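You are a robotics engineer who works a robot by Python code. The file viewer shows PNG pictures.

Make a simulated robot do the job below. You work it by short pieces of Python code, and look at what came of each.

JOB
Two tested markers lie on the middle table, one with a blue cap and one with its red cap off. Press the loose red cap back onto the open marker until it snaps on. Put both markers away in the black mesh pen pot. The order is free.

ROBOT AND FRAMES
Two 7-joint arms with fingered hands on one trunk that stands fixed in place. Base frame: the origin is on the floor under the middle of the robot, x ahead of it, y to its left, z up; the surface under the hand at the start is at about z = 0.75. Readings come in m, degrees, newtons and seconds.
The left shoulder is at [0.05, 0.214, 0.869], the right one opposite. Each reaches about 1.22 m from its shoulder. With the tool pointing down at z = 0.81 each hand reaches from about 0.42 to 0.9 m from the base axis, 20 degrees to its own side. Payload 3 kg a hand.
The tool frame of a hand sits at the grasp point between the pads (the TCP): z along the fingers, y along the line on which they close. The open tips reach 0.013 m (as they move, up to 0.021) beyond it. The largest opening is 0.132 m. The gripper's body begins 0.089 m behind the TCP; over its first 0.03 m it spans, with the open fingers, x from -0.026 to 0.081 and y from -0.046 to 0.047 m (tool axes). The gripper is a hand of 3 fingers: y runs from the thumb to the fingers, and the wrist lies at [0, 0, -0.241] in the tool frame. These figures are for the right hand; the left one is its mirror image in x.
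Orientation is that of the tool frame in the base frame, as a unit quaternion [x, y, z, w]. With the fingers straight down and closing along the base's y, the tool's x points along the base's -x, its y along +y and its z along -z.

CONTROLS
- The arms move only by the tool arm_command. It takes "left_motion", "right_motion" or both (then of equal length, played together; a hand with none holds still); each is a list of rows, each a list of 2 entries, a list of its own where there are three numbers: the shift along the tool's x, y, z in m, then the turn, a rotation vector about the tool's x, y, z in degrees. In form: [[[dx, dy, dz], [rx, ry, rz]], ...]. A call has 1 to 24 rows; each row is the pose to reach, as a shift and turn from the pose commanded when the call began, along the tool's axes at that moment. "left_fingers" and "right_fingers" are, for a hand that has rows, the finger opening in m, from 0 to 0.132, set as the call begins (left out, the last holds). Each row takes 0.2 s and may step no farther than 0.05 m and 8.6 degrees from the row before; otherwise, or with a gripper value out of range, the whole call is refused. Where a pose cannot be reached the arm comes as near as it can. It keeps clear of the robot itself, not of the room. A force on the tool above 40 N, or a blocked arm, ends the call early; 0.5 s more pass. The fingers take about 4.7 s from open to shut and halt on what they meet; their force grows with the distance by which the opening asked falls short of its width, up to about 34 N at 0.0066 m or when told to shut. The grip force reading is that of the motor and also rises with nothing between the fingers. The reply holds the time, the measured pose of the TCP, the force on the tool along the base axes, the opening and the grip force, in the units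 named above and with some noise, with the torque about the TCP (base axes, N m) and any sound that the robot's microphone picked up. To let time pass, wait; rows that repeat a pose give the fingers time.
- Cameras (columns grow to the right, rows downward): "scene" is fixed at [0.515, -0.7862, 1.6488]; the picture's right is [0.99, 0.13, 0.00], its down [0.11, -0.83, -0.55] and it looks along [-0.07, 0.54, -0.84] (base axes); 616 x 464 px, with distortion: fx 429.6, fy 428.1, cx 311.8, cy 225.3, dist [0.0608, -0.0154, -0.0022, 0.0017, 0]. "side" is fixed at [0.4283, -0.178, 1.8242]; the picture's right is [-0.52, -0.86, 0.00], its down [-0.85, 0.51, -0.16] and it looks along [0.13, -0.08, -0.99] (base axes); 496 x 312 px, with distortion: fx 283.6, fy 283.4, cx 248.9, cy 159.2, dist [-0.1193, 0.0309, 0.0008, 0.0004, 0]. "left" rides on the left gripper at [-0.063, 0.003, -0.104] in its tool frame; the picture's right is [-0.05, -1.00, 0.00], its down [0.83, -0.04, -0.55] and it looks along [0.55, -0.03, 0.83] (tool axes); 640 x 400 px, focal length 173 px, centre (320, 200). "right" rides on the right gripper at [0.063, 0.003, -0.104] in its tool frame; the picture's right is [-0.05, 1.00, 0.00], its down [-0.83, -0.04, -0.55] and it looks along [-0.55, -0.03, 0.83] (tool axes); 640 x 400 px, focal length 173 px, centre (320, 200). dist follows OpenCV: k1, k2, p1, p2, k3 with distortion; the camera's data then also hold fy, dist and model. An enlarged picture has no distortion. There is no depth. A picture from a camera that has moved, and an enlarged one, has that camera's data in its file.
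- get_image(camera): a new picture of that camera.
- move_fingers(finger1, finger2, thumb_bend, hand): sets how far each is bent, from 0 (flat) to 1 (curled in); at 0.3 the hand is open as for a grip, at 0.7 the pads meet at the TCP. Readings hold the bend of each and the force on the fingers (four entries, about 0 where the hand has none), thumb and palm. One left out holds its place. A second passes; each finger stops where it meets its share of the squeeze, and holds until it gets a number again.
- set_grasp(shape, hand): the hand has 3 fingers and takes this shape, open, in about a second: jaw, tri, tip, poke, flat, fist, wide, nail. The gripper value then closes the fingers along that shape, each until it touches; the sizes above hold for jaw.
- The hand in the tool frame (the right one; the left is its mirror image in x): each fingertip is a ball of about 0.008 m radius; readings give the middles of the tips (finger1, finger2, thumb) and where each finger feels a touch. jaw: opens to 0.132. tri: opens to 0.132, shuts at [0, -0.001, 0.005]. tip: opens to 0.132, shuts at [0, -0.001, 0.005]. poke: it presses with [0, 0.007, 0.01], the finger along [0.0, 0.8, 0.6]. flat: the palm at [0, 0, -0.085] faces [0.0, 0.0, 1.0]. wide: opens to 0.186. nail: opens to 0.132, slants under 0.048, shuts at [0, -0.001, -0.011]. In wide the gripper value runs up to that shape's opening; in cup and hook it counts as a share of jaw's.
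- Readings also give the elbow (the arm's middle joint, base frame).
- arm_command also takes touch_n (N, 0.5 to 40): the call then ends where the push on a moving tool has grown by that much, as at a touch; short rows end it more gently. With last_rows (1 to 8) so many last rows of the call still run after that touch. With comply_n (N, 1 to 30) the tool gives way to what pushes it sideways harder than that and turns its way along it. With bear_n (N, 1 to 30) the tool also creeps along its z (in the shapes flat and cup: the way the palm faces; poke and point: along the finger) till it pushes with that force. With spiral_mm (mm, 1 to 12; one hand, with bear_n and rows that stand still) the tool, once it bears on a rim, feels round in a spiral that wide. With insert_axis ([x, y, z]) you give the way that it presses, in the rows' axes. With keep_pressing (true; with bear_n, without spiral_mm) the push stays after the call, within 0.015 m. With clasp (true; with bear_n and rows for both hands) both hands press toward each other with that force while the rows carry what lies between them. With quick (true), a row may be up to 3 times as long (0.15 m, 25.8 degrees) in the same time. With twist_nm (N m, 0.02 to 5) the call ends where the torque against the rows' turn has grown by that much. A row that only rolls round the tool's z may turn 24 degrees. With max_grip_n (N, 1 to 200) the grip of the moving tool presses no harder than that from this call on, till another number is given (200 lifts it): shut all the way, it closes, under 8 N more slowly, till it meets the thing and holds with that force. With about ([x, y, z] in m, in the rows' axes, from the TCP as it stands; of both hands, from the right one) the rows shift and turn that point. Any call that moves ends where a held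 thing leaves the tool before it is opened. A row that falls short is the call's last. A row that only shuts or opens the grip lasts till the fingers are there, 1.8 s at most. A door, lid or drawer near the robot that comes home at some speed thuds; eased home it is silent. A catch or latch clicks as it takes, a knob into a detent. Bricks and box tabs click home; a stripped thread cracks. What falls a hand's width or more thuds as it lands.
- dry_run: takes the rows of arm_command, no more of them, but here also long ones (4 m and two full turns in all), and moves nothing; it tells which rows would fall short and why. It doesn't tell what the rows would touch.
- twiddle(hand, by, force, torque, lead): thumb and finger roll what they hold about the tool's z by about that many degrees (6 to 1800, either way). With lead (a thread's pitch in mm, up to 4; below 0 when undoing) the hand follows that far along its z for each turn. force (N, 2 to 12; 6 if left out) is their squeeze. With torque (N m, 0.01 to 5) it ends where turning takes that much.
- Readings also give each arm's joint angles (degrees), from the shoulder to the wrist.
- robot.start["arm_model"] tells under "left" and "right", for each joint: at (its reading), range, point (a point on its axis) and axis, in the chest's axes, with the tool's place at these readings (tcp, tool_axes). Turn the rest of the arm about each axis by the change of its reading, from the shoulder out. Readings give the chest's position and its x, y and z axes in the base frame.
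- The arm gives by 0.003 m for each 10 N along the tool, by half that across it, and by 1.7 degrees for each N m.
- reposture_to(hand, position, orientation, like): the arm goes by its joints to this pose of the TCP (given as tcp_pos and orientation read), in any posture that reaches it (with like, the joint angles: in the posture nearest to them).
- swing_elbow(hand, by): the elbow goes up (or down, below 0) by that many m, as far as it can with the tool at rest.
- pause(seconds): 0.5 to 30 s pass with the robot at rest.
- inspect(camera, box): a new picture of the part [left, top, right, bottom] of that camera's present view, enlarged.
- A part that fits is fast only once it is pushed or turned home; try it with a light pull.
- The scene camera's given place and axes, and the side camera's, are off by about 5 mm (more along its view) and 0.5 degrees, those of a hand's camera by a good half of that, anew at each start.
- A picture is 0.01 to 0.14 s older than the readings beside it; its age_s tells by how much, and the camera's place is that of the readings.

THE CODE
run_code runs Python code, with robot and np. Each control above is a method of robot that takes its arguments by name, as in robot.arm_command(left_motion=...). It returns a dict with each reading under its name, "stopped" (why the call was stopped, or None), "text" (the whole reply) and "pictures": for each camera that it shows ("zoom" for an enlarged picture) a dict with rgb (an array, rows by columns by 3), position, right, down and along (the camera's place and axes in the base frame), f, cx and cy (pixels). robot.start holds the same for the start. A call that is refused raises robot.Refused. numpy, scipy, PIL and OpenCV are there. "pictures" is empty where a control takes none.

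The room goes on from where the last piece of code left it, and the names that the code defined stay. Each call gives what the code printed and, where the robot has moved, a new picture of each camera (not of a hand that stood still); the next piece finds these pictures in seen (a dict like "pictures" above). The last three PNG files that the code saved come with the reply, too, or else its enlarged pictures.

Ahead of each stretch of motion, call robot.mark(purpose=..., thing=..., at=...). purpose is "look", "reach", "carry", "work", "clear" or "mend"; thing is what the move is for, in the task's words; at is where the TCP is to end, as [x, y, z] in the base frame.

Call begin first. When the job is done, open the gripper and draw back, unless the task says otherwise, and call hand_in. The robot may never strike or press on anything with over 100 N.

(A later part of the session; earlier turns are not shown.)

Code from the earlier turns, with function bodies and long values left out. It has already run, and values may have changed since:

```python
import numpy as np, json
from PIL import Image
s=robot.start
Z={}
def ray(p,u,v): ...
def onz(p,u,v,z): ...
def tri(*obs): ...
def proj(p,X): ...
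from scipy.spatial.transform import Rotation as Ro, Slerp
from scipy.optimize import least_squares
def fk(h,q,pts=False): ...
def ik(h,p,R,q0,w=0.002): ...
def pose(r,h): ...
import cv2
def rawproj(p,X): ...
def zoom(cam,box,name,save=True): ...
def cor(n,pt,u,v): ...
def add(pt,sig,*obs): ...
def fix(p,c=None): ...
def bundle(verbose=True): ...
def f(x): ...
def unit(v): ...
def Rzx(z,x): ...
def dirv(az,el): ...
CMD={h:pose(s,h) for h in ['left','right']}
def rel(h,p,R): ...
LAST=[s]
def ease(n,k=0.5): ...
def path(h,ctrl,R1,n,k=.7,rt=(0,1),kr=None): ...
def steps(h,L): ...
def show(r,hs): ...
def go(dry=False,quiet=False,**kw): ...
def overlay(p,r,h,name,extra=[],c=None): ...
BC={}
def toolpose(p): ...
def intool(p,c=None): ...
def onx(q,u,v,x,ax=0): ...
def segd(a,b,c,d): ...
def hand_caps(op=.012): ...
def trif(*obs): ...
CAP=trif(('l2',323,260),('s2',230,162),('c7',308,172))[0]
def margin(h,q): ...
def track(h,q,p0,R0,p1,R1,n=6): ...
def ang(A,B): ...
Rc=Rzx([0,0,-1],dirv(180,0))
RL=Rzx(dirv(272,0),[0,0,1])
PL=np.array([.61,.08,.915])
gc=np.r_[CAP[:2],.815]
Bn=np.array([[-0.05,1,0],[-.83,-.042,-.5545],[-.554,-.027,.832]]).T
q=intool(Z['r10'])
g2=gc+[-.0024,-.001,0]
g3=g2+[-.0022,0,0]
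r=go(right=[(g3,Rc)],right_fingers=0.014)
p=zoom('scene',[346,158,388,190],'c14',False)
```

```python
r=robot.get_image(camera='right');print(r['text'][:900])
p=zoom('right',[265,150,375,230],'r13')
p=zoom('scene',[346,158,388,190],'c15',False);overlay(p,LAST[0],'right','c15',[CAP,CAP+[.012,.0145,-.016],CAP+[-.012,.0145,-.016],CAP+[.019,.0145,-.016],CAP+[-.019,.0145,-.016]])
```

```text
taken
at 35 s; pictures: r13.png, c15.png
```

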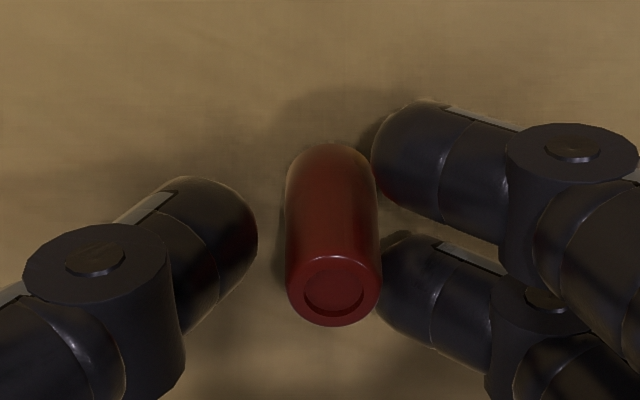

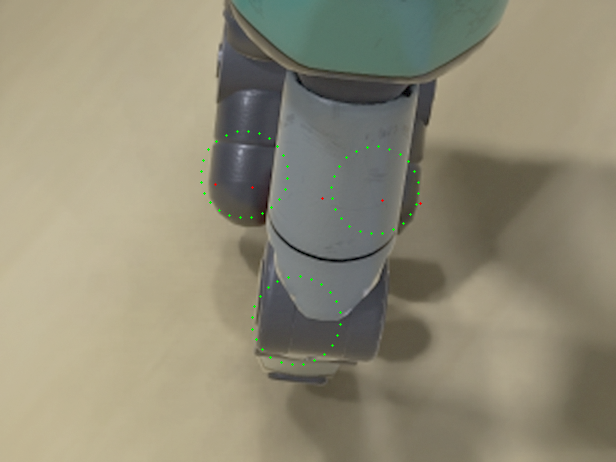

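```python
r=go(right=[CMD['right']],right_fingers=0.0,max_grip_n=7)
p=zoom('right',[265,150,375,230],'r14',False)
overlay(p,r,'right','r14',[CAP,CAP-[0,0,.031]])
p=zoom('scene',[346,158,388,190],'c14',False);overlay(p,r,'right','c14',[CAP])
```

```text
right off aim mm [ 2.6548 -0.0362  0.5   ] deg [ 0.2292 -0.     -0.1146]
t 36.1 stopped None
right_tcp_pos: [0.5717, -0.0533, 0.771]
right_orientation: [0.001, 1.0, 0.002, 0.0]
right_contact_force: [-0.3, -0.2, 1.0]
right_mean force: [-0.01, 0.16, 0.4]
right_wrist_torque: [-0.02, 0.01, 0.03]
right_opening: 0.0025
right_gripper_force: 5.3
right_shape: tri
right_bend: [0.69, 0.68, 0.7]
right_finger forces: [2.2, 3.2, 0.0, 0.0, 5.1, 0.0]
right_fingertips: [[0.0114, 0.0106, 0.0058], [-0.0124, 0.0102, 0.0058], [-0.0004, -0.0097, 0.0036]]
right_touch: [[0.0054, 0.0065, 0.005], [-0.0071, 0.0077, 0.006], [-0.0007, -0.0025, 0.0046]]
right_joint angles: [-18.6, 13.2, 2.2, 25.6, -5.4, 12.6, -69.9]
right_elbow: [0.4448, -0.1036, 1.2672]
right joints allow a turn about the tool's z of: [270.0, -120.0]
at 36 s; pictures: scene, right, side, r14.png, c14.png
```

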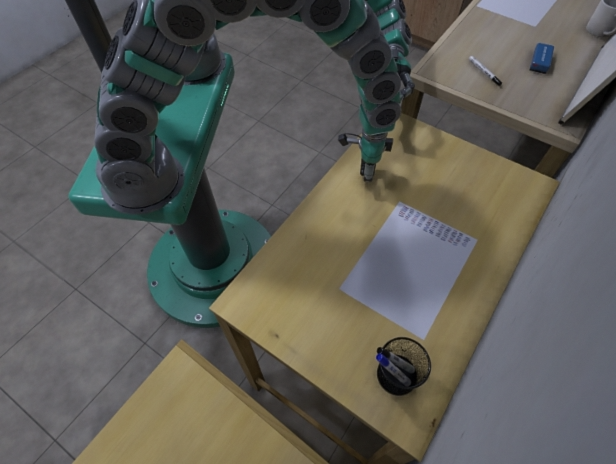

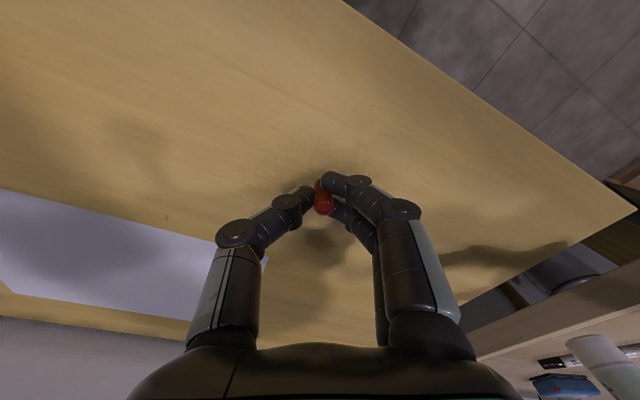

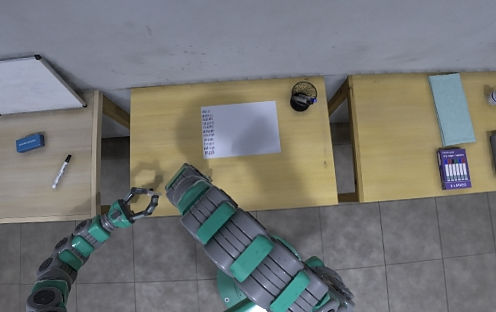

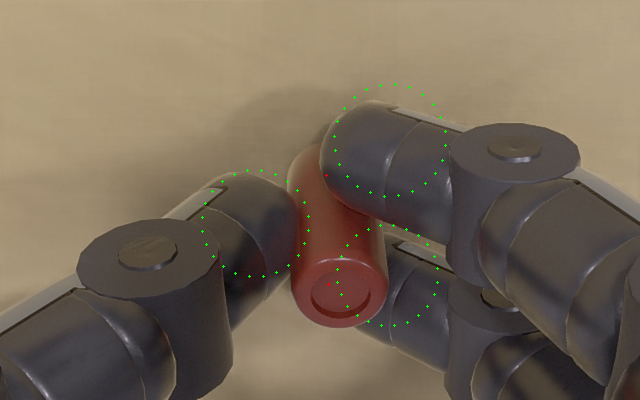

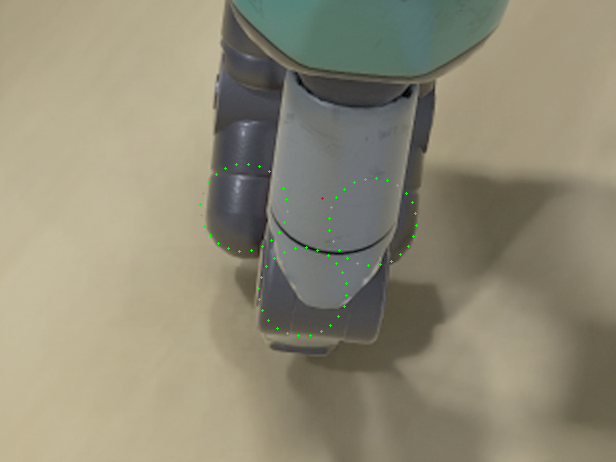

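```python
r=go(right=[CMD['right']],right_fingers=0.0,max_grip_n=16)
p=zoom('right',[265,150,375,230],'r15',False)
overlay(p,r,'right','r15',[CAP,CAP-[0,0,.031]])
```

```text
right off aim mm [ 2.6548 -0.0362  0.5   ] deg [ 0.2292 -0.     -0.1146]
t 36.8 stopped None
right_tcp_pos: [0.5717, -0.0533, 0.771]
right_orientation: [0.001, 1.0, 0.002, 0.0]
right_contact_force: [0.0, -0.5, -0.3]
right_mean force: [0.32, -0.19, -0.11]
right_wrist_torque: [0.0, -0.01, -0.02]
right_opening: 0.0024
right_gripper_force: 12.0
right_shape: tri
right_bend: [0.71, 0.68, 0.7]
right_finger forces: [4.1, 8.4, 0.0, 0.0, 10.2, 0.0]
right_fingertips: [[0.0116, 0.0071, 0.0038], [-0.0124, 0.0102, 0.0058], [-0.0004, -0.0075, 0.0031]]
right_touch: [[0.0053, 0.0061, 0.0048], [-0.007, 0.0068, 0.0052], [-0.0006, -0.0023, 0.0041]]
right_joint angles: [-18.6, 13.2, 2.2, 25.6, -5.4, 12.6, -69.9]
right_elbow: [0.4448, -0.1036, 1.2672]
right joints allow a turn about the tool's z of: [270.0, -120.0]
at 37 s; pictures: scene, side, r15.png
```

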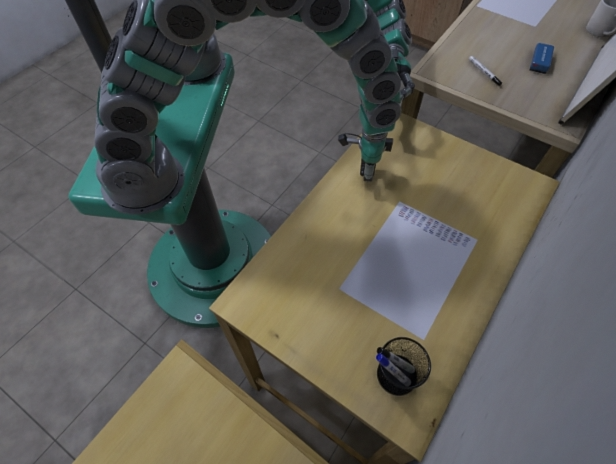

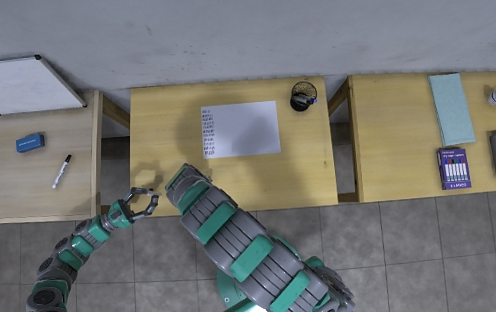

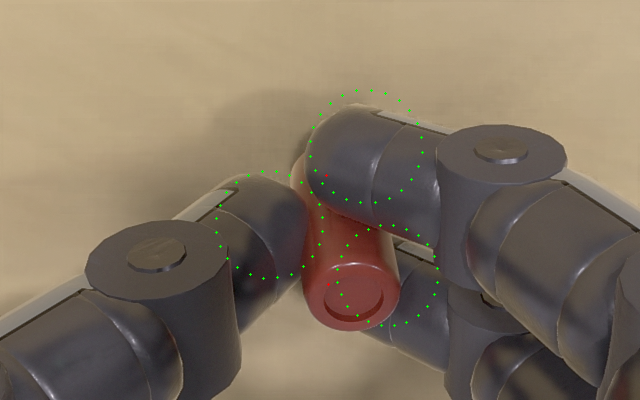

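```python
import time
time.sleep(1.0)
p=zoom('right',[265,150,375,230],'r16',False)
overlay(p,r,'right','r16',[CAP,CAP-[0,0,.031]])
r_=robot.get_image(camera='right');print({k:v for k,v in r_.items() if k!='pictures'})
```

```text
{'stopped': None, 'text': 'taken', 'taken': ''}
at 37 s; pictures: r16.png
```

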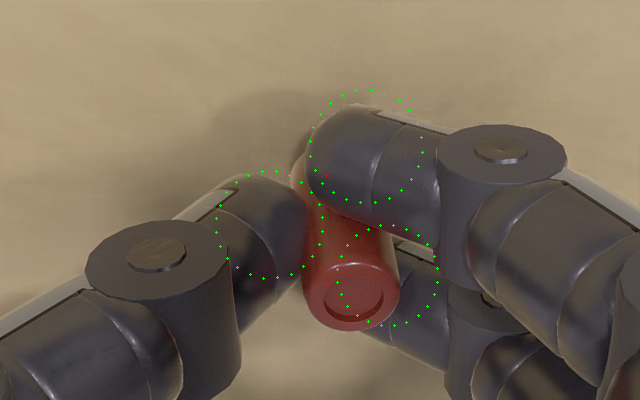

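```python
tipL=np.array([.062,.0008,.0065]);TIP=PL+RL@tipL;print(TIP)
Rc2=Ro.from_rotvec([2.8,-1.2,0],degrees=True).as_matrix()@Rc
mouthR=np.array([-.0005,.0042,.0203])
H=TIP+[0,0,.014]-Rc2@mouthR
c0=CMD['right'][0]
L=path('right',[c0+[0,0,.16],np.r_[c0[:2]+[.005,.02],H[2]+.02],H+[-.008,-.03,.015],H],Rc2,16,k=.7,rt=(.1,1))
for p_,R_ in L:
    C=[(p_+R_@a,p_+R_@b,rr) for a,b,rr in hand_caps(.003)]
    print(p_,round(min(segd(a,b,TIP,TIP-[0,0,.134])-rr-.007 for a,b,rr in C),3))
robot.mark(purpose='carry',thing='loose red cap',at=[float(a) for a in H])
r=go(right=L)
p=zoom('right',[265,140,375,225],'r17',False);overlay(p,r,'right','r17',[TIP])
p=zoom('left',[265,215,365,295],'l10',False);overlay(p,r,'right','l10',[TIP])
u,v=rawproj(s['pictures']['scene'],TIP)
p=zoom('scene',[u-30,v-25,u+30,v+25],'c16')
```

```text
[0.6094 0.0735 0.977 ]
[ 0.5691 -0.0532  0.7873] 0.076
[ 0.5692 -0.0527  0.8121] 0.073
[ 0.5696 -0.0513  0.8423] 0.072
[ 0.5704 -0.0485  0.8754] 0.069
[ 0.5719 -0.0438  0.9085] 0.064
[ 0.5741 -0.0367  0.9394] 0.057
[ 0.5773 -0.0271  0.966 ] 0.052
[ 0.5813 -0.0153  0.9871] 0.05
[ 0.5858 -0.0017  1.0024] 0.044
[0.5907 0.0127 1.0119] 0.039
[0.5955 0.0269 1.0167] 0.034
[0.5998 0.0399 1.0178] 0.027
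[0.6033 0.0508 1.0168] 0.021
[0.6059 0.0592 1.0147] 0.018
[0.6076 0.0649 1.0126] 0.016
[0.6085 0.0683 1.0111] 0.015
right off aim mm [ 0.0954 -1.4897  0.7443] deg [ 0.2955  0.1744 -0.2218]
t 40.3 stopped None
right_tcp_pos: [0.6086, 0.0668, 1.0118]
right_orientation: [0.002, 1.0, 0.027, 0.009]
right_contact_force: [-0.1, -0.2, 0.6]
right_wrist_torque: [0.0, 0.0, 0.01]
right_opening: 0.0023
right_gripper_force: 15.7
right_shape: tri
right_bend: [0.71, 0.69, 0.71]
right_finger forces: [5.5, 12.1, 0.0, 0.0, 14.3, 0.0]
right_fingertips: [[0.0123, 0.0054, 0.0043], [-0.0121, 0.0098, 0.0057], [-0.0004, -0.0075, 0.0031]]
right_touch: [[0.0057, 0.0061, 0.0036], [-0.0069, 0.0066, 0.0051], [-0.0002, -0.0014, 0.0043]]
right_joint angles: [-27.2, 11.5, 1.3, 15.5, 0.1, 27.1, -64.2]
right_elbow: [0.3916, -0.0546, 1.3749]
right joints allow a turn about the tool's z of: [240.0, -110.0]
at 40 s; pictures: scene, right, side, r17.png, l10.png, c16.png
```

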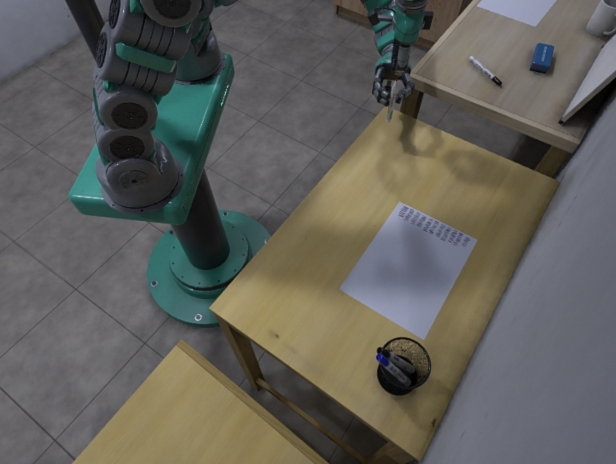

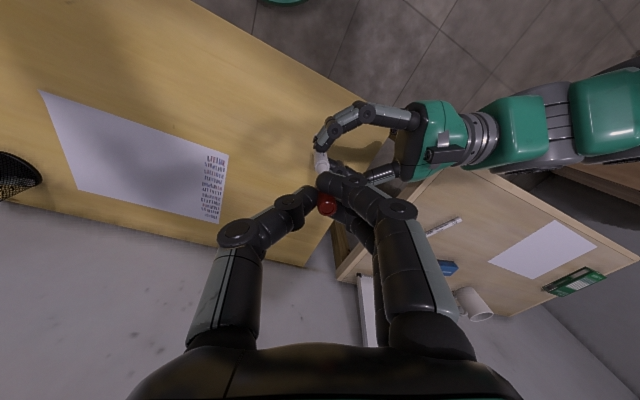

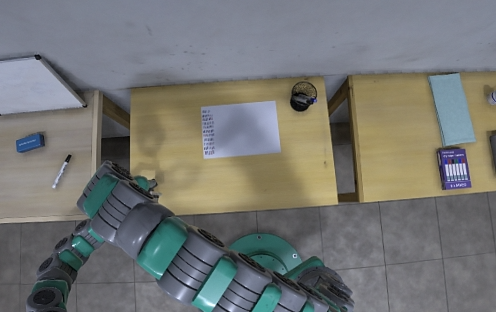

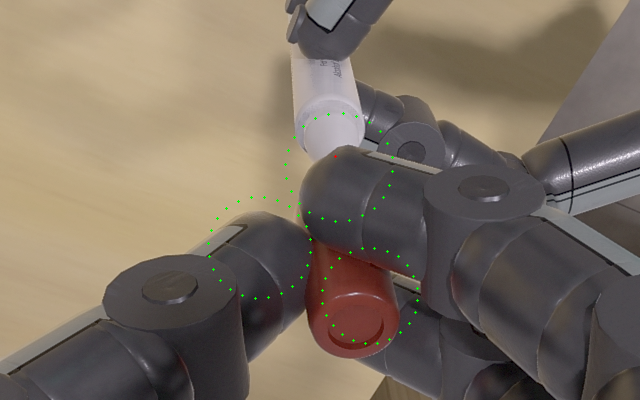

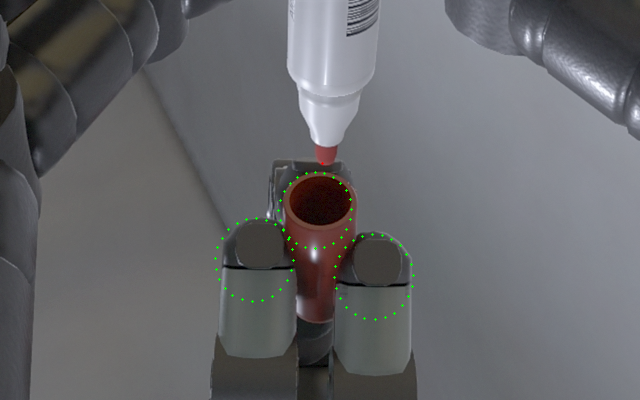

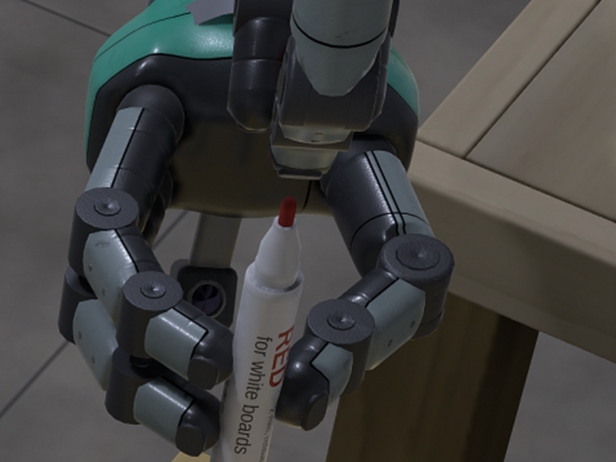

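```python
from scipy.ndimage import map_coordinates, gaussian_filter
def avgzoom(cam,box,name,n=4):
    ims=[zoom(cam,box,name,False)['rgb'].astype(float) for i in range(n)]
    Z[name]['avg']=np.mean(ims,0);Z[name]['rgb']=Z[name]['avg'].round().astype(np.uint8);return Z[name]
def crop(p,box,k,name,pts=[],g=.6):
    im=np.clip((p['rgb']/255.)**g*255,0,255).astype(np.uint8)
    im=np.array(Image.fromarray(im).crop(box).resize(((box[2]-box[0])*k,(box[3]-box[1])*k),Image.BICUBIC))
    for u,v in pts: cv2.circle(im,(int(round((u-box[0])*k)),int(round((v-box[1])*k))),1,(0,255,0),-1)
    Image.fromarray(im).save(name+'.png')
p=avgzoom('left',[262,220,369,287],'l11');print(p['f'],p['cx'],p['cy'])
crop(p,(240,10,420,370),3,'l11c')
p=avgzoom('right',[268,150,375,217],'r18');print(p['f'],p['cx'],p['cy'])
crop(p,(240,0,440,400),3,'r18c')
```

```text
1033.3 346.9 -119.4
1033.3 311.0 298.5
at 40 s; pictures: l11c.png, r18c.png
```

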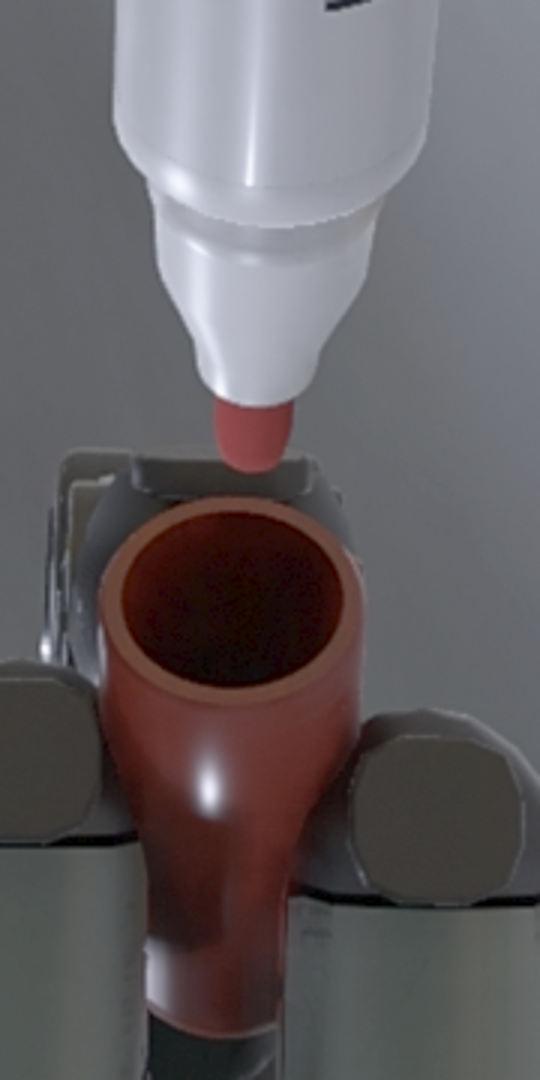

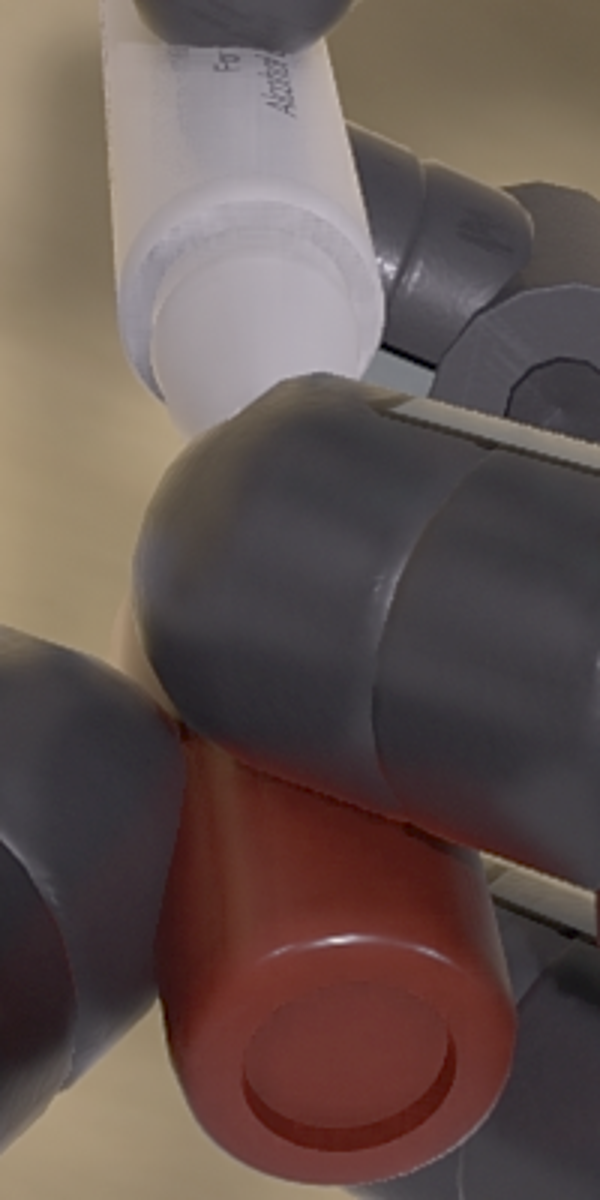

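```python
def axd(q,u,v,c,a):
    o,d=ray(q,u,v);n=unit(np.cross(d,a));return abs((c-o)@n)
def circ(q,u,v,c,a):
    o,d=ray(q,u,v);X=o+d*((c-o)@a)/(d@a);return np.linalg.norm(X-c)
def edge_ring(p,c,ru,rv,ch=0,w=4):
    im=gaussian_filter(p['avg'][:,:,ch],.7);out=[]
    for a in np.linspace(0,2*np.pi,36,endpoint=False):
        n=unit([np.cos(a)/ru,np.sin(a)/rv]);b=np.array([c[0]+ru*np.cos(a),c[1]+rv*np.sin(a)])
        t=np.linspace(-w,w,81);v=map_coordinates(im,[b[1]+t*n[1]-.5,b[0]+t*n[0]-.5],order=3)
        out.append(b+n*t[np.argmax(np.gradient(v))])
    return np.array(out)
# radii from earlier pictures on the table
q=intool(Z['r13']);print('cap r',np.linalg.norm(onx(q,284.5,190,.0185,2)-onx(q,378,186,.0185,2))/2)
q=intool(Z['r11']);print('cap r',np.linalg.norm(onx(q,284,172,.0185,2)-onx(q,378.5,168,.0185,2))/2)
q=intool(Z['r6']);print('body r',np.linalg.norm(onx(q,303,260,.0065,2)-onx(q,345.5,258,.0065,2))/2)
ring=edge_ring(Z['l11'],(317.6,210),36.5,29.3)
PLm=np.array([.6103,.0804,.9145])
def cam_at(p,P,R):
    q=intool(p);q=dict(q);q['position']=P+R@q['position']
    for k in ['right','down','along']: q[k]=R@q[k]
    return q
ql_=cam_at(Z['l11'],PLm,RL)
cl=lambda u,v:(240+u/3,10+v/3);cr=lambda u,v:(240+u/3,v/3)
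Pm,Rm=pose(r,'right')
def f(x):
    S,a=x[0:3],unit([x[3],x[4],1]);C,b=x[5:8],unit([x[8],x[9],1]);rb,rc,ri=x[10:13]
    qr=cam_at(Z['r18'],Pm+x[13:16],Ro.from_rotvec(x[16:19]).as_matrix()@Rm)
    e=[]
    e+=[(circ(ql_,u,v,C,b)-ri)/.0001 for u,v in ring]
    e+=[(axd(ql_,*cl(u,v),C,b)-rc)/.0001 for u,v in [(99,605),(365,620)]]
    e+=[(circ(ql_,*cl(u,v),C+b*.0298,b)-.0065)/.0004 for u,v in [(218,1037),(150,1012),(280,1022)]]
    e+=[(axd(ql_,*cl(u,v),S,a)-rb)/.0001 for u,v in [(116,10),(114,110),(438,10),(430,120)]]
    e+=[(circ(ql_,*cl(268,227),S,a)-rb+.0002)/.0003]
    e+=list((proj(ql_,S+a*.0222)-cl(254,432))/[.7,3])
    e+=list((proj(qr,C+b*.0308)-cr(350,1066))/1.)
    e+=[(axd(qr,*cr(113,655),C,b)-rc)/.00015]
    e+=[(axd(qr,*cr(u,v),S,a)-rb)/.0001 for u,v in [(102,10),(118,300),(326,45),(380,280)]]
    e+=list((proj(qr,S)-cr(251,314))/[1,2])
    e+=list((S-(PLm+RL@[.038,.0008,.0068]))/.001)+[x[3]/.015,x[4]/.006,(rb-.0075)/.0001,(rc-rb-.00005)/.0001]
    e+=list(x[13:16]/.002)+list(x[16:19]/.006)
    return np.array(e)
x0=np.r_[TIP-[0,0,.024],0,0,TIP+[0,0,.014],0,0,.0075,.0076,.0063,np.zeros(6)]
o=least_squares(f,x0,x_scale=1e-3);x=o.x;cov=np.linalg.inv(o.jac.T@o.jac)
print('S',x[:3],'tilt',np.degrees(x[3:5]),'C',x[5:8],'tilt',np.degrees(x[8:10]),'r',x[10:13]*1000,'cam',x[13:16]*1000,np.degrees(x[16:19]))
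D=np.zeros((5,19));D[range(5),range(5)]=-1;D[range(5),range(5,10)]=1
print('C-S mm',(x[5:8]-x[:3])*1000,'sd',np.sqrt(np.diag(D@cov@D.T))*[1e3,1e3,1e3,57,57]);print(o.fun.round(1));FIT=x
```

```text
cap r 0.007714762257090698
cap r 0.0076951371530699425
body r 0.007370806789193649
S [0.6106 0.0738 0.9528] tilt [ 0.0418 -0.232 ] C [0.61   0.0722 0.9899] tilt [1.5638 1.8187] r [7.4716 7.3704 6.0997] cam [-2.7109  0.7417 -2.0896] [-0.1152 -0.2105  0.0144]
C-S mm [-0.5631 -1.5207 37.1206] sd [0.0526 0.2326 0.4008 0.4955 0.3034]
[ 0.3  0.  -0.   0.  -0.1 -0.  -0.   0.1 -0.1  0.4 -0.1 -0.2 -0.2 -0.1 -0.1  0.  -0.  -0.1  0.3  0.1 -0.2  0.1 -0.1  0.   0.1  0.4 -0.2  0.2 -0.3  0.1  0.
 -0.2 -0.1 -0.1 -0.1  0.1 -0.6 -0.5  0.4  0.8 -0.2  0.3  0.5 -0.   1.   0.4 -0.  -0.1  0.2 -0.4 -0.6 -0.4  0.1 -0.3 -0.1  0.4  0.9  0.9  0.2  0.3  0.  -0.7
 -0.3 -1.5 -1.4  0.4 -1.  -0.3 -0.6  0. ]
at 40 s; pictures: none, as the robot has not moved
```

```python
S,a=x[:3],unit([x[3],x[4],1]);C,b=x[5:8],unit([x[8],x[9],1])
dR=Ro.from_rotvec(np.cross(b,a)).as_matrix()
P0,R0=CMD['right'];mR=R0.T@(C-P0);print('mouth in commanded tool',mR)
Rc3=dR@R0
def at_gap(g,off=[0,0,0]): return S+a*g+np.array(off)-Rc3@mR
robot.mark(purpose='work',thing='loose red cap',at=[float(v) for v in at_gap(0)])
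r=go(right=path('right',[at_gap(.028),at_gap(.014)],Rc3,7,k=.7,rt=(0,.55)))
p=avgzoom('left',[262,205,369,272],'l12');crop(p,(220,40,440,380),3,'l12c')
p=avgzoom('right',[268,150,375,217],'r19');crop(p,(240,0,440,400),2,'r19c')
```

```text
mouth in commanded tool [-0.0011  0.0029  0.0213]
right off aim mm [ 1.1813 -1.5012  0.5673] deg [ 0.0825 -0.0247 -0.1218]
t 42.0 stopped None
right_tcp_pos: [0.6097, 0.0675, 0.9883]
right_orientation: [0.001, 0.999, 0.043, 0.024]
right_contact_force: [-0.5, 1.1, 0.4]
right_wrist_torque: [-0.01, 0.02, -0.03]
right_opening: 0.0017
right_gripper_force: 16.5
right_shape: tri
right_bend: [0.71, 0.69, 0.71]
right_finger forces: [5.4, 12.5, 0.0, 0.0, 14.3, 0.0]
right_fingertips: [[0.012, 0.0075, 0.0048], [-0.0121, 0.0098, 0.0057], [-0.0004, -0.0075, 0.0031]]
right_touch: [[0.0065, 0.0062, 0.0037], [-0.0076, 0.0068, 0.0048], [-0.0017, -0.0027, 0.0035]]
right_joint angles: [-27.2, 11.1, 1.8, 17.3, 0.3, 24.3, -64.8]
right_elbow: [0.3936, -0.0574, 1.3696]
right joints allow a turn about the tool's z of: [240.0, -110.0]
at 42 s; pictures: scene, right, side, l12c.png, r19c.png
```

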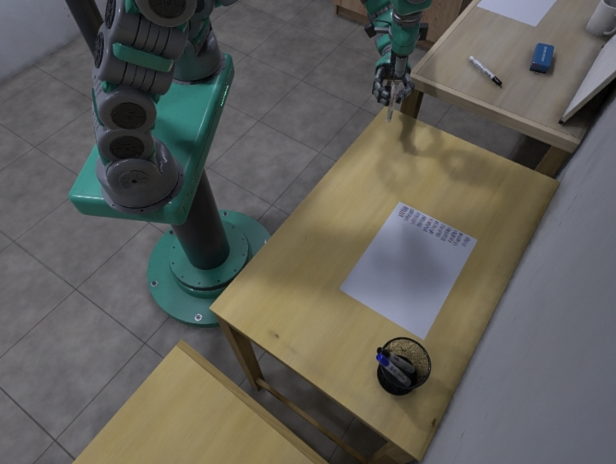

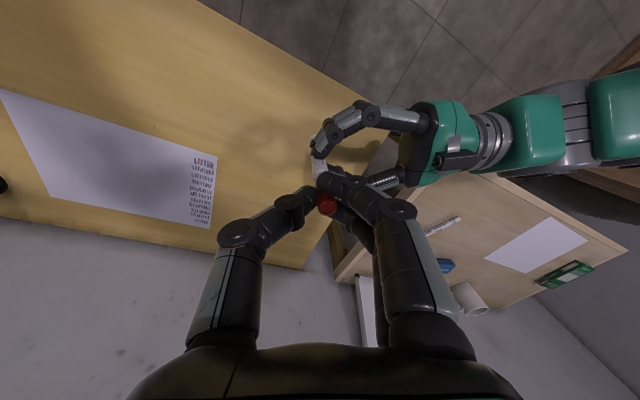

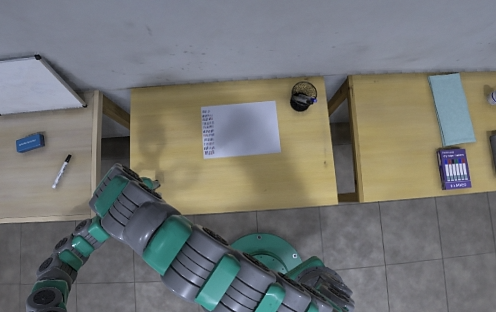

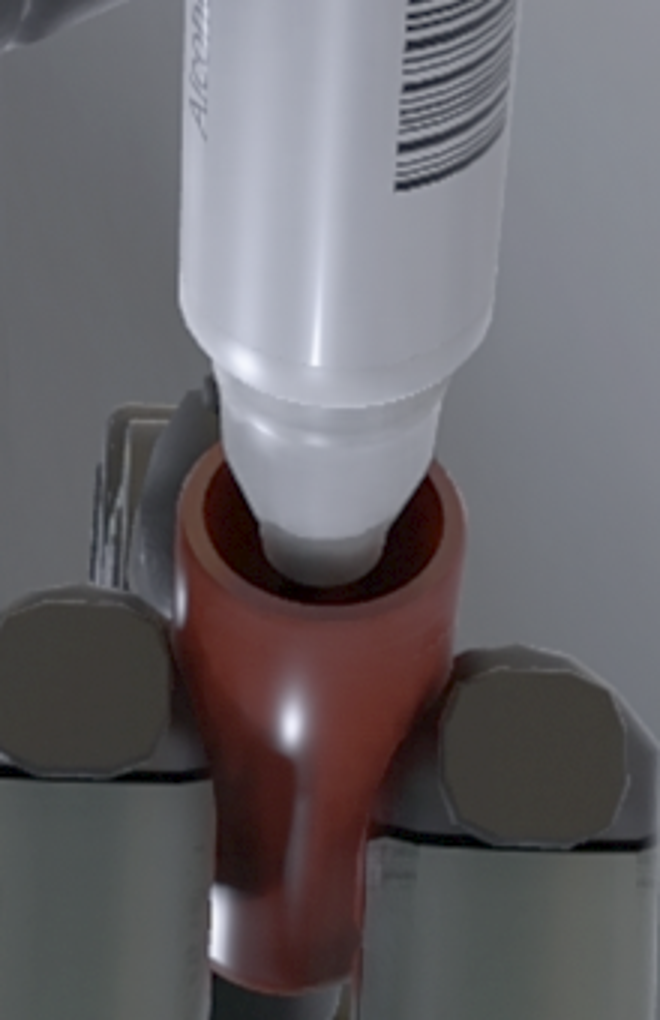

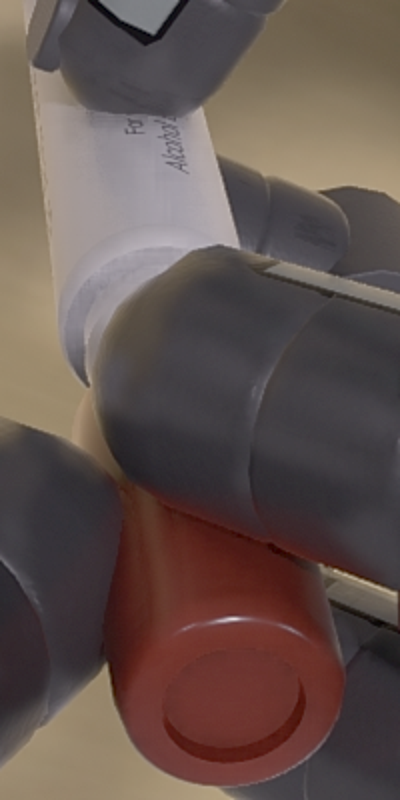

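```python
ql_=cam_at(Z['l12'],PLm,RL);Pm,Rm=pose(r,'right')
cl=lambda u,v:(220+u/3,40+v/3);cr=lambda u,v:(240+u/2,v/2)
rb,rc,ri=FIT[10:13]
def f(x):
    C,b=x[0:3],unit([x[3],x[4],1])
    qr=cam_at(Z['r19'],Pm+x[5:8],Ro.from_rotvec(x[8:11]).as_matrix()@Rm)
    e=[]
    e+=[(circ(ql_,*cl(u,v),C,b)-ri)/.0001 for u,v in [(203,508),(444,518),(322,604),(240,578),(405,582),(224,459),(428,474)]]
    e+=[(axd(ql_,*cl(u,v),C,b)-rc)/.0001 for u,v in [(176,520),(467,530)]]
    e+=[(circ(ql_,*cl(u,v),C+b*.0298,b)-.0065)/.0004 for u,v in [(290,994),(212,970),(352,980)]]
    e+=list((proj(qr,C+b*.0308)-cr(235,706))/1.)
    e+=[(axd(qr,*cr(74,437),C,b)-rc)/.00015]
    e+=[(axd(qr,*cr(u,v),S,a)-rb)/.0001 for u,v in [(33,100),(59,320),(204,110),(238,240)]]
    e+=list((x[5:8]-FIT[13:16])/.001)+list((x[8:11]-FIT[16:19])/.004)
    return np.array(e)
o=least_squares(f,np.r_[S+a*.014,0,0,FIT[13:19]],x_scale=1e-3);y=o.x
print('off',(y[:3]-S)*1000,'tilt',np.degrees(y[3:5]-FIT[3:5]),o.fun.round(1))
```

```text
off [ 0.177   0.0615 14.756 ] tilt [-1.0213  0.4012] [-0.6  0.4 -0.3  0.4 -0.5 -0.1  0.1  0.  -0.4  0.7  1.1  0.4  0.5 -0.  -0.5  0.8 -1.3  0.2 -0.6 -0.8  0.3  0.4  0.6  0.1  0. ]
at 42 s; pictures: none, as the robot has not moved
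```

```python
Rc3=Ro.from_rotvec([0.2,.5,0],degrees=True).as_matrix()@Rc3
L=[(at_gap(g),Rc3) for g in [.010,.007,.0045,.0025,.001,-.0005,-.002,-.0035,-.005,-.0065,-.008]]
r=go(right=L,touch_n=16)
print(r['text'])
p=avgzoom('left',[262,200,369,267],'l13');crop(p,(220,40,440,380),3,'l13c')
p=avgzoom('right',[268,150,375,227],'r20');crop(p,(240,0,440,400),2,'r20c')
```

```text
right off aim mm [ 2.8145 -1.1172  4.7662] deg [ 0.3397 -0.0669 -0.0932]
t 44.6 stopped None
right_tcp_pos: [0.6115, 0.0679, 0.9705]
right_orientation: [0.001, 0.999, 0.047, 0.02]
right_contact_force: [-0.5, -0.5, 8.3]
right_wrist_torque: [0.04, 0.02, 0.02]
right_opening: 0.0021
right_gripper_force: 16.5
right_shape: tri
right_bend: [0.71, 0.69, 0.7]
right_finger forces: [6.6, 13.7, 0.0, 0.0, 16.4, 0.0]
right_fingertips: [[0.0116, 0.0058, 0.0029], [-0.0121, 0.0098, 0.0057], [-0.0004, -0.0075, 0.0031]]
right_touch: [[0.0061, 0.0054, 0.0048], [-0.007, 0.0071, 0.0046], [-0.0013, -0.0021, 0.0046]]
right_joint angles: [-27.2, 11.4, 2.2, 17.8, 0.4, 23.5, -65.3]
right_elbow: [0.3938, -0.0629, 1.3614]
right joints allow a turn about the tool's z of: [240.0, -110.0]
heard: snap
t: 44.6
left_tcp_pos: [0.6104, 0.0809, 0.9132]
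left_orientation: [0.509, -0.494, 0.506, 0.492]
left_contact_force: [1.8, 1.6, -9.1]
left_wrist_torque: [0.08, 0.06, 0.02]
left_opening: 0.0097
left_gripper_force: 33.8
left_shape: jaw
left_bend: [0.68, 0.68, 0.67]
left_finger forces: [16.7, 15.3, 0.0, 0.1, 33.9, 0.0]
left_fingertips: [[-0.0122, 0.0126, 0.0033], [0.0114, 0.012, 0.0039], [-0.0013, -0.0132, 0.0041]]
left_touch: [[-0.0121, 0.0067, 0.0052], [0.0106, 0.0067, 0.0048], [0.0001, -0.0071, 0.0052]]
left_joint angles: [-3.6, 19.4, 26.5, 20.8, 41.3, 30.7, 126.2]
left_elbow: [0.4564, 0.4113, 1.1123]
right_tcp_pos: [0.6115, 0.0679, 0.9705]
right_orientation: [0.001, 0.999, 0.047, 0.02]
right_contact_force: [-0.5, -0.5, 8.3]
right_wrist_torque: [0.04, 0.02, 0.02]
right_opening: 0.0021
right_gripper_force: 16.5
right_shape: tri
right_bend: [0.71, 0.69, 0.7]
right_finger forces: [6.6, 13.7, 0.0, 0.0, 16.4, 0.0]
right_fingertips: [[0.0116, 0.0058, 0.0029], [-0.0121, 0.0098, 0.0057], [-0.0004, -0.0075, 0.0031]]
right_touch: [[0.0061, 0.0054, 0.0048], [-0.007, 0.0071, 0.0046], [-0.0013, -0.0021, 0.0046]]
right_joint angles: [-27.2, 11.4, 2.2, 17.8, 0.4, 23.5, -65.3]
right_elbow: [0.3938, -0.0629, 1.3614]
right joints allow a turn about the tool's z of: [240.0, -110.0]
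chest position: [-0.0002, 0.0003, 0.9548]
chest axes: [[1.0, 0.0, 0.0], [0.0, 1.0, 0.0], [0.0, 0.0, 1.0]]
heard: snap
at 45 s; pictures: scene, right, left, side, l13c.png, r20c.png
```

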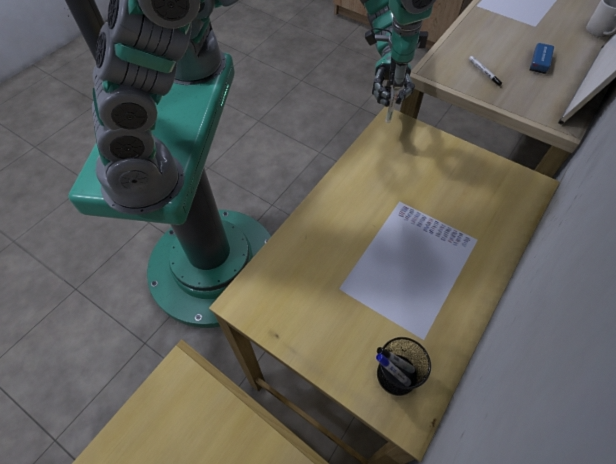

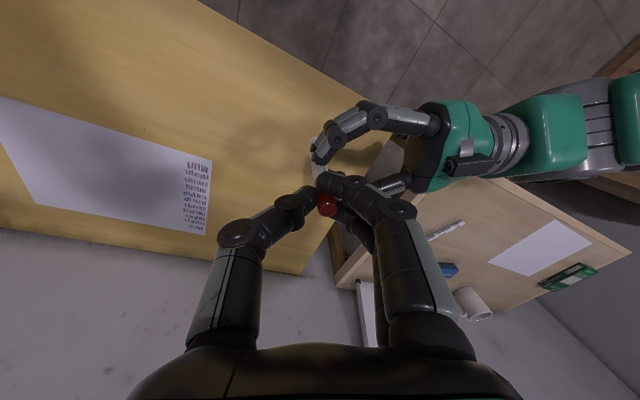

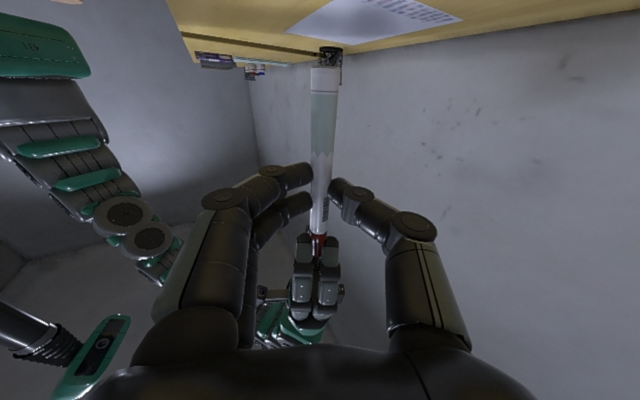

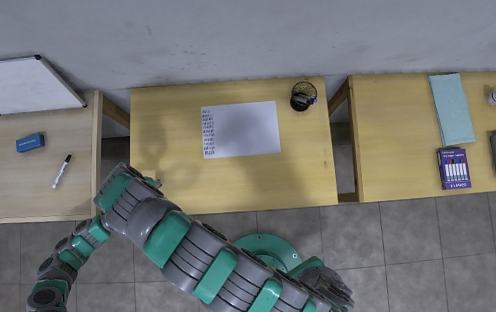

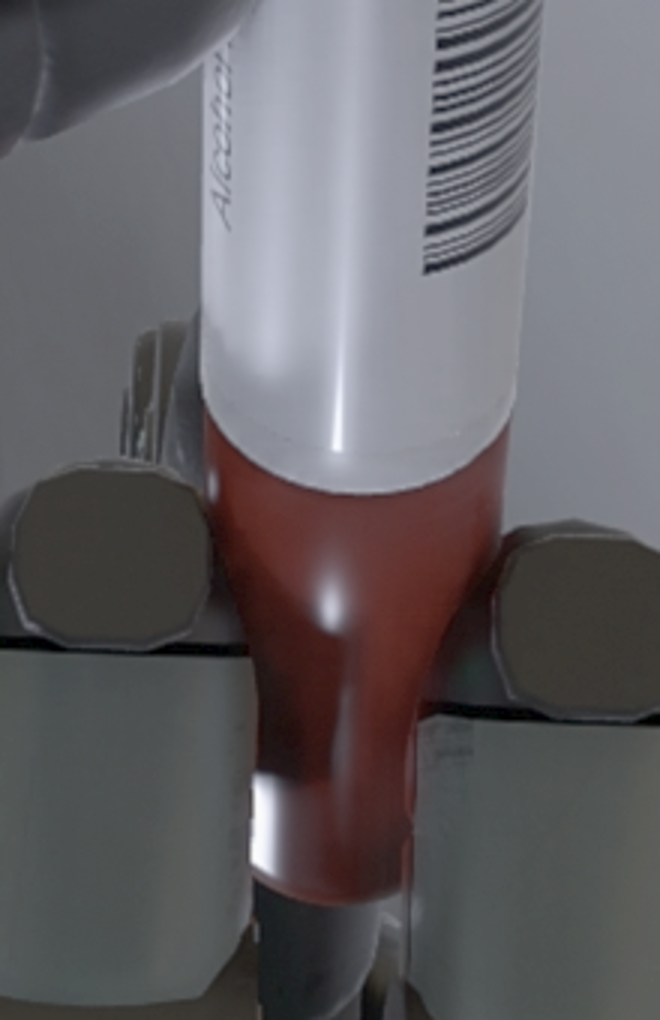

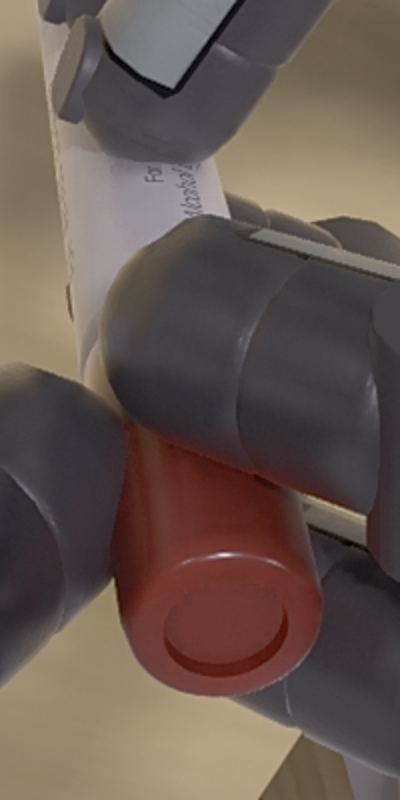

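```python
L=[(at_gap(g),Rc3) for g in [-.005,-.0028,-.0012]]
r=go(right=L)
print(r['left_contact_force'],r['left_tcp_pos'])
p=avgzoom('left',[262,200,369,267],'l14');crop(p,(220,40,440,380),2,'l14c')
```

```text
right off aim mm [ 2.6096 -1.7896  0.9663] deg [ 0.342   0.167  -0.1975]
t 45.2 stopped None
right_tcp_pos: [0.6113, 0.0672, 0.9735]
right_orientation: [0.002, 0.999, 0.047, 0.018]
right_contact_force: [-0.7, 0.3, 0.7]
right_wrist_torque: [0.02, 0.01, 0.04]
right_opening: 0.002
right_gripper_force: 16.2
right_shape: tri
right_bend: [0.71, 0.69, 0.7]
right_finger forces: [6.2, 13.2, 0.1, 0.1, 15.1, 0.0]
right_fingertips: [[0.012, 0.0067, 0.0038], [-0.0121, 0.0098, 0.0057], [-0.0004, -0.0075, 0.0031]]
right_touch: [[0.0053, 0.0062, 0.0045], [-0.0068, 0.0066, 0.0048], [-0.001, -0.0013, 0.0034]]
right_joint angles: [-27.2, 11.4, 2.2, 17.6, 0.4, 23.8, -65.3]
right_elbow: [0.3949, -0.0598, 1.362]
right joints allow a turn about the tool's z of: [240.0, -110.0]
[1.7, 0.4, -0.6] [0.6107, 0.0796, 0.9149]
at 45 s; pictures: scene, right, left, side, l14c.png
```

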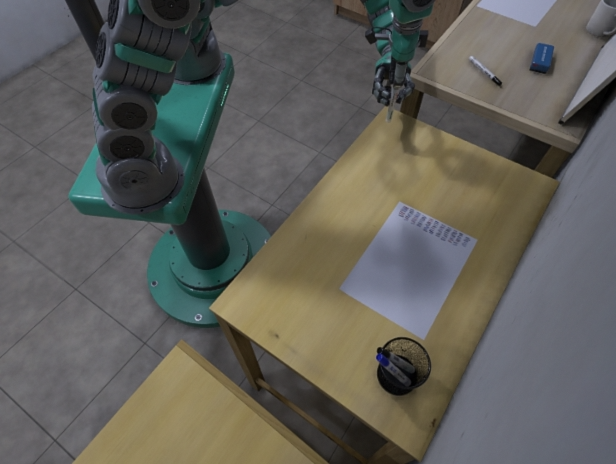

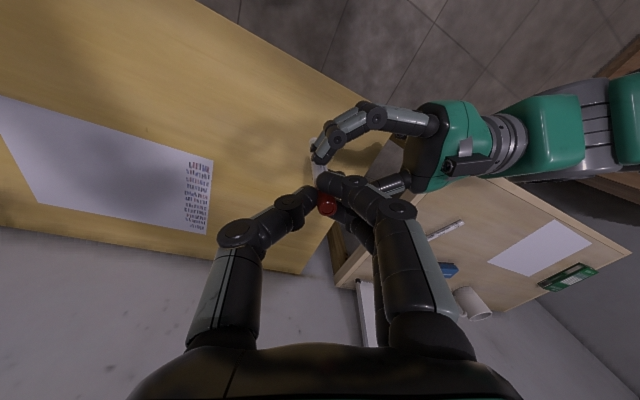

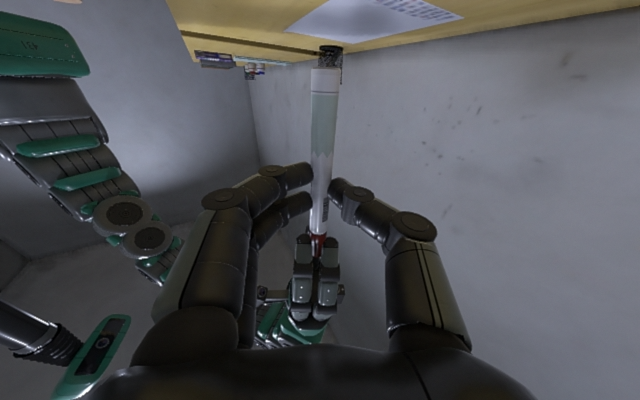

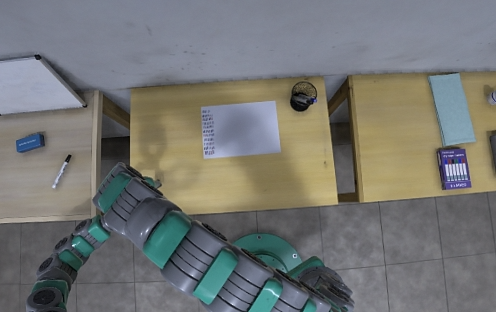

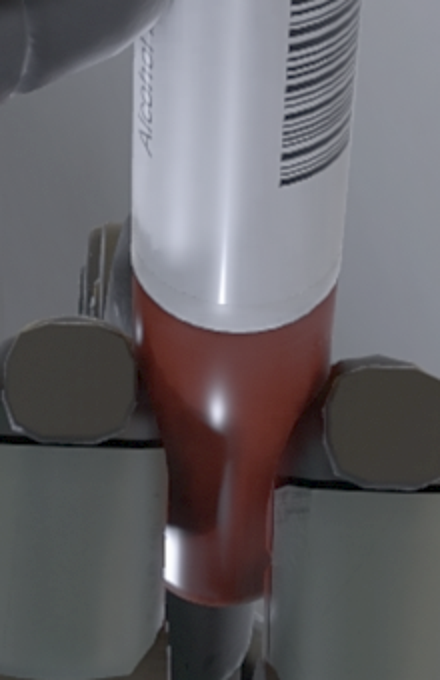

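```python
r=go(right=[(at_gap(.0013),Rc3)])
print(r['left_contact_force'],r['left_tcp_pos'])
p=avgzoom('left',[262,200,369,267],'l15');crop(p,(220,40,440,380),2,'l15c')
p=zoom('scene',[360,320,450,410],'c12')
p=zoom('side',[278,72,330,120],'s8')
```

```text
right off aim mm [ 2.3078 -1.2795  0.7663] deg [ 0.2276  0.1671 -0.1997]
t 45.7 stopped None
right_tcp_pos: [0.611, 0.0677, 0.9758]
right_orientation: [0.002, 0.999, 0.046, 0.018]
right_contact_force: [-0.7, -0.2, -2.1]
right_wrist_torque: [-0.02, 0.02, 0.02]
right_opening: 0.0014
right_gripper_force: 16.3
right_shape: tri
right_bend: [0.71, 0.69, 0.7]
right_finger forces: [5.8, 12.7, 0.0, 0.0, 14.1, 0.0]
right_fingertips: [[0.012, 0.0067, 0.0038], [-0.0121, 0.0098, 0.0057], [-0.0004, -0.0075, 0.0031]]
right_touch: [[0.0068, 0.0057, 0.0049], [-0.0071, 0.0069, 0.0057], [-0.0003, -0.002, 0.004]]
right_joint angles: [-27.2, 11.4, 2.2, 17.5, 0.4, 23.9, -65.3]
right_elbow: [0.3981, -0.0583, 1.3628]
right joints allow a turn about the tool's z of: [240.0, -110.0]
[0.5, 0.0, 1.4] [0.611, 0.0798, 0.914]
at 46 s; pictures: scene, left, side, l15c.png, c12.png, s8.png
```

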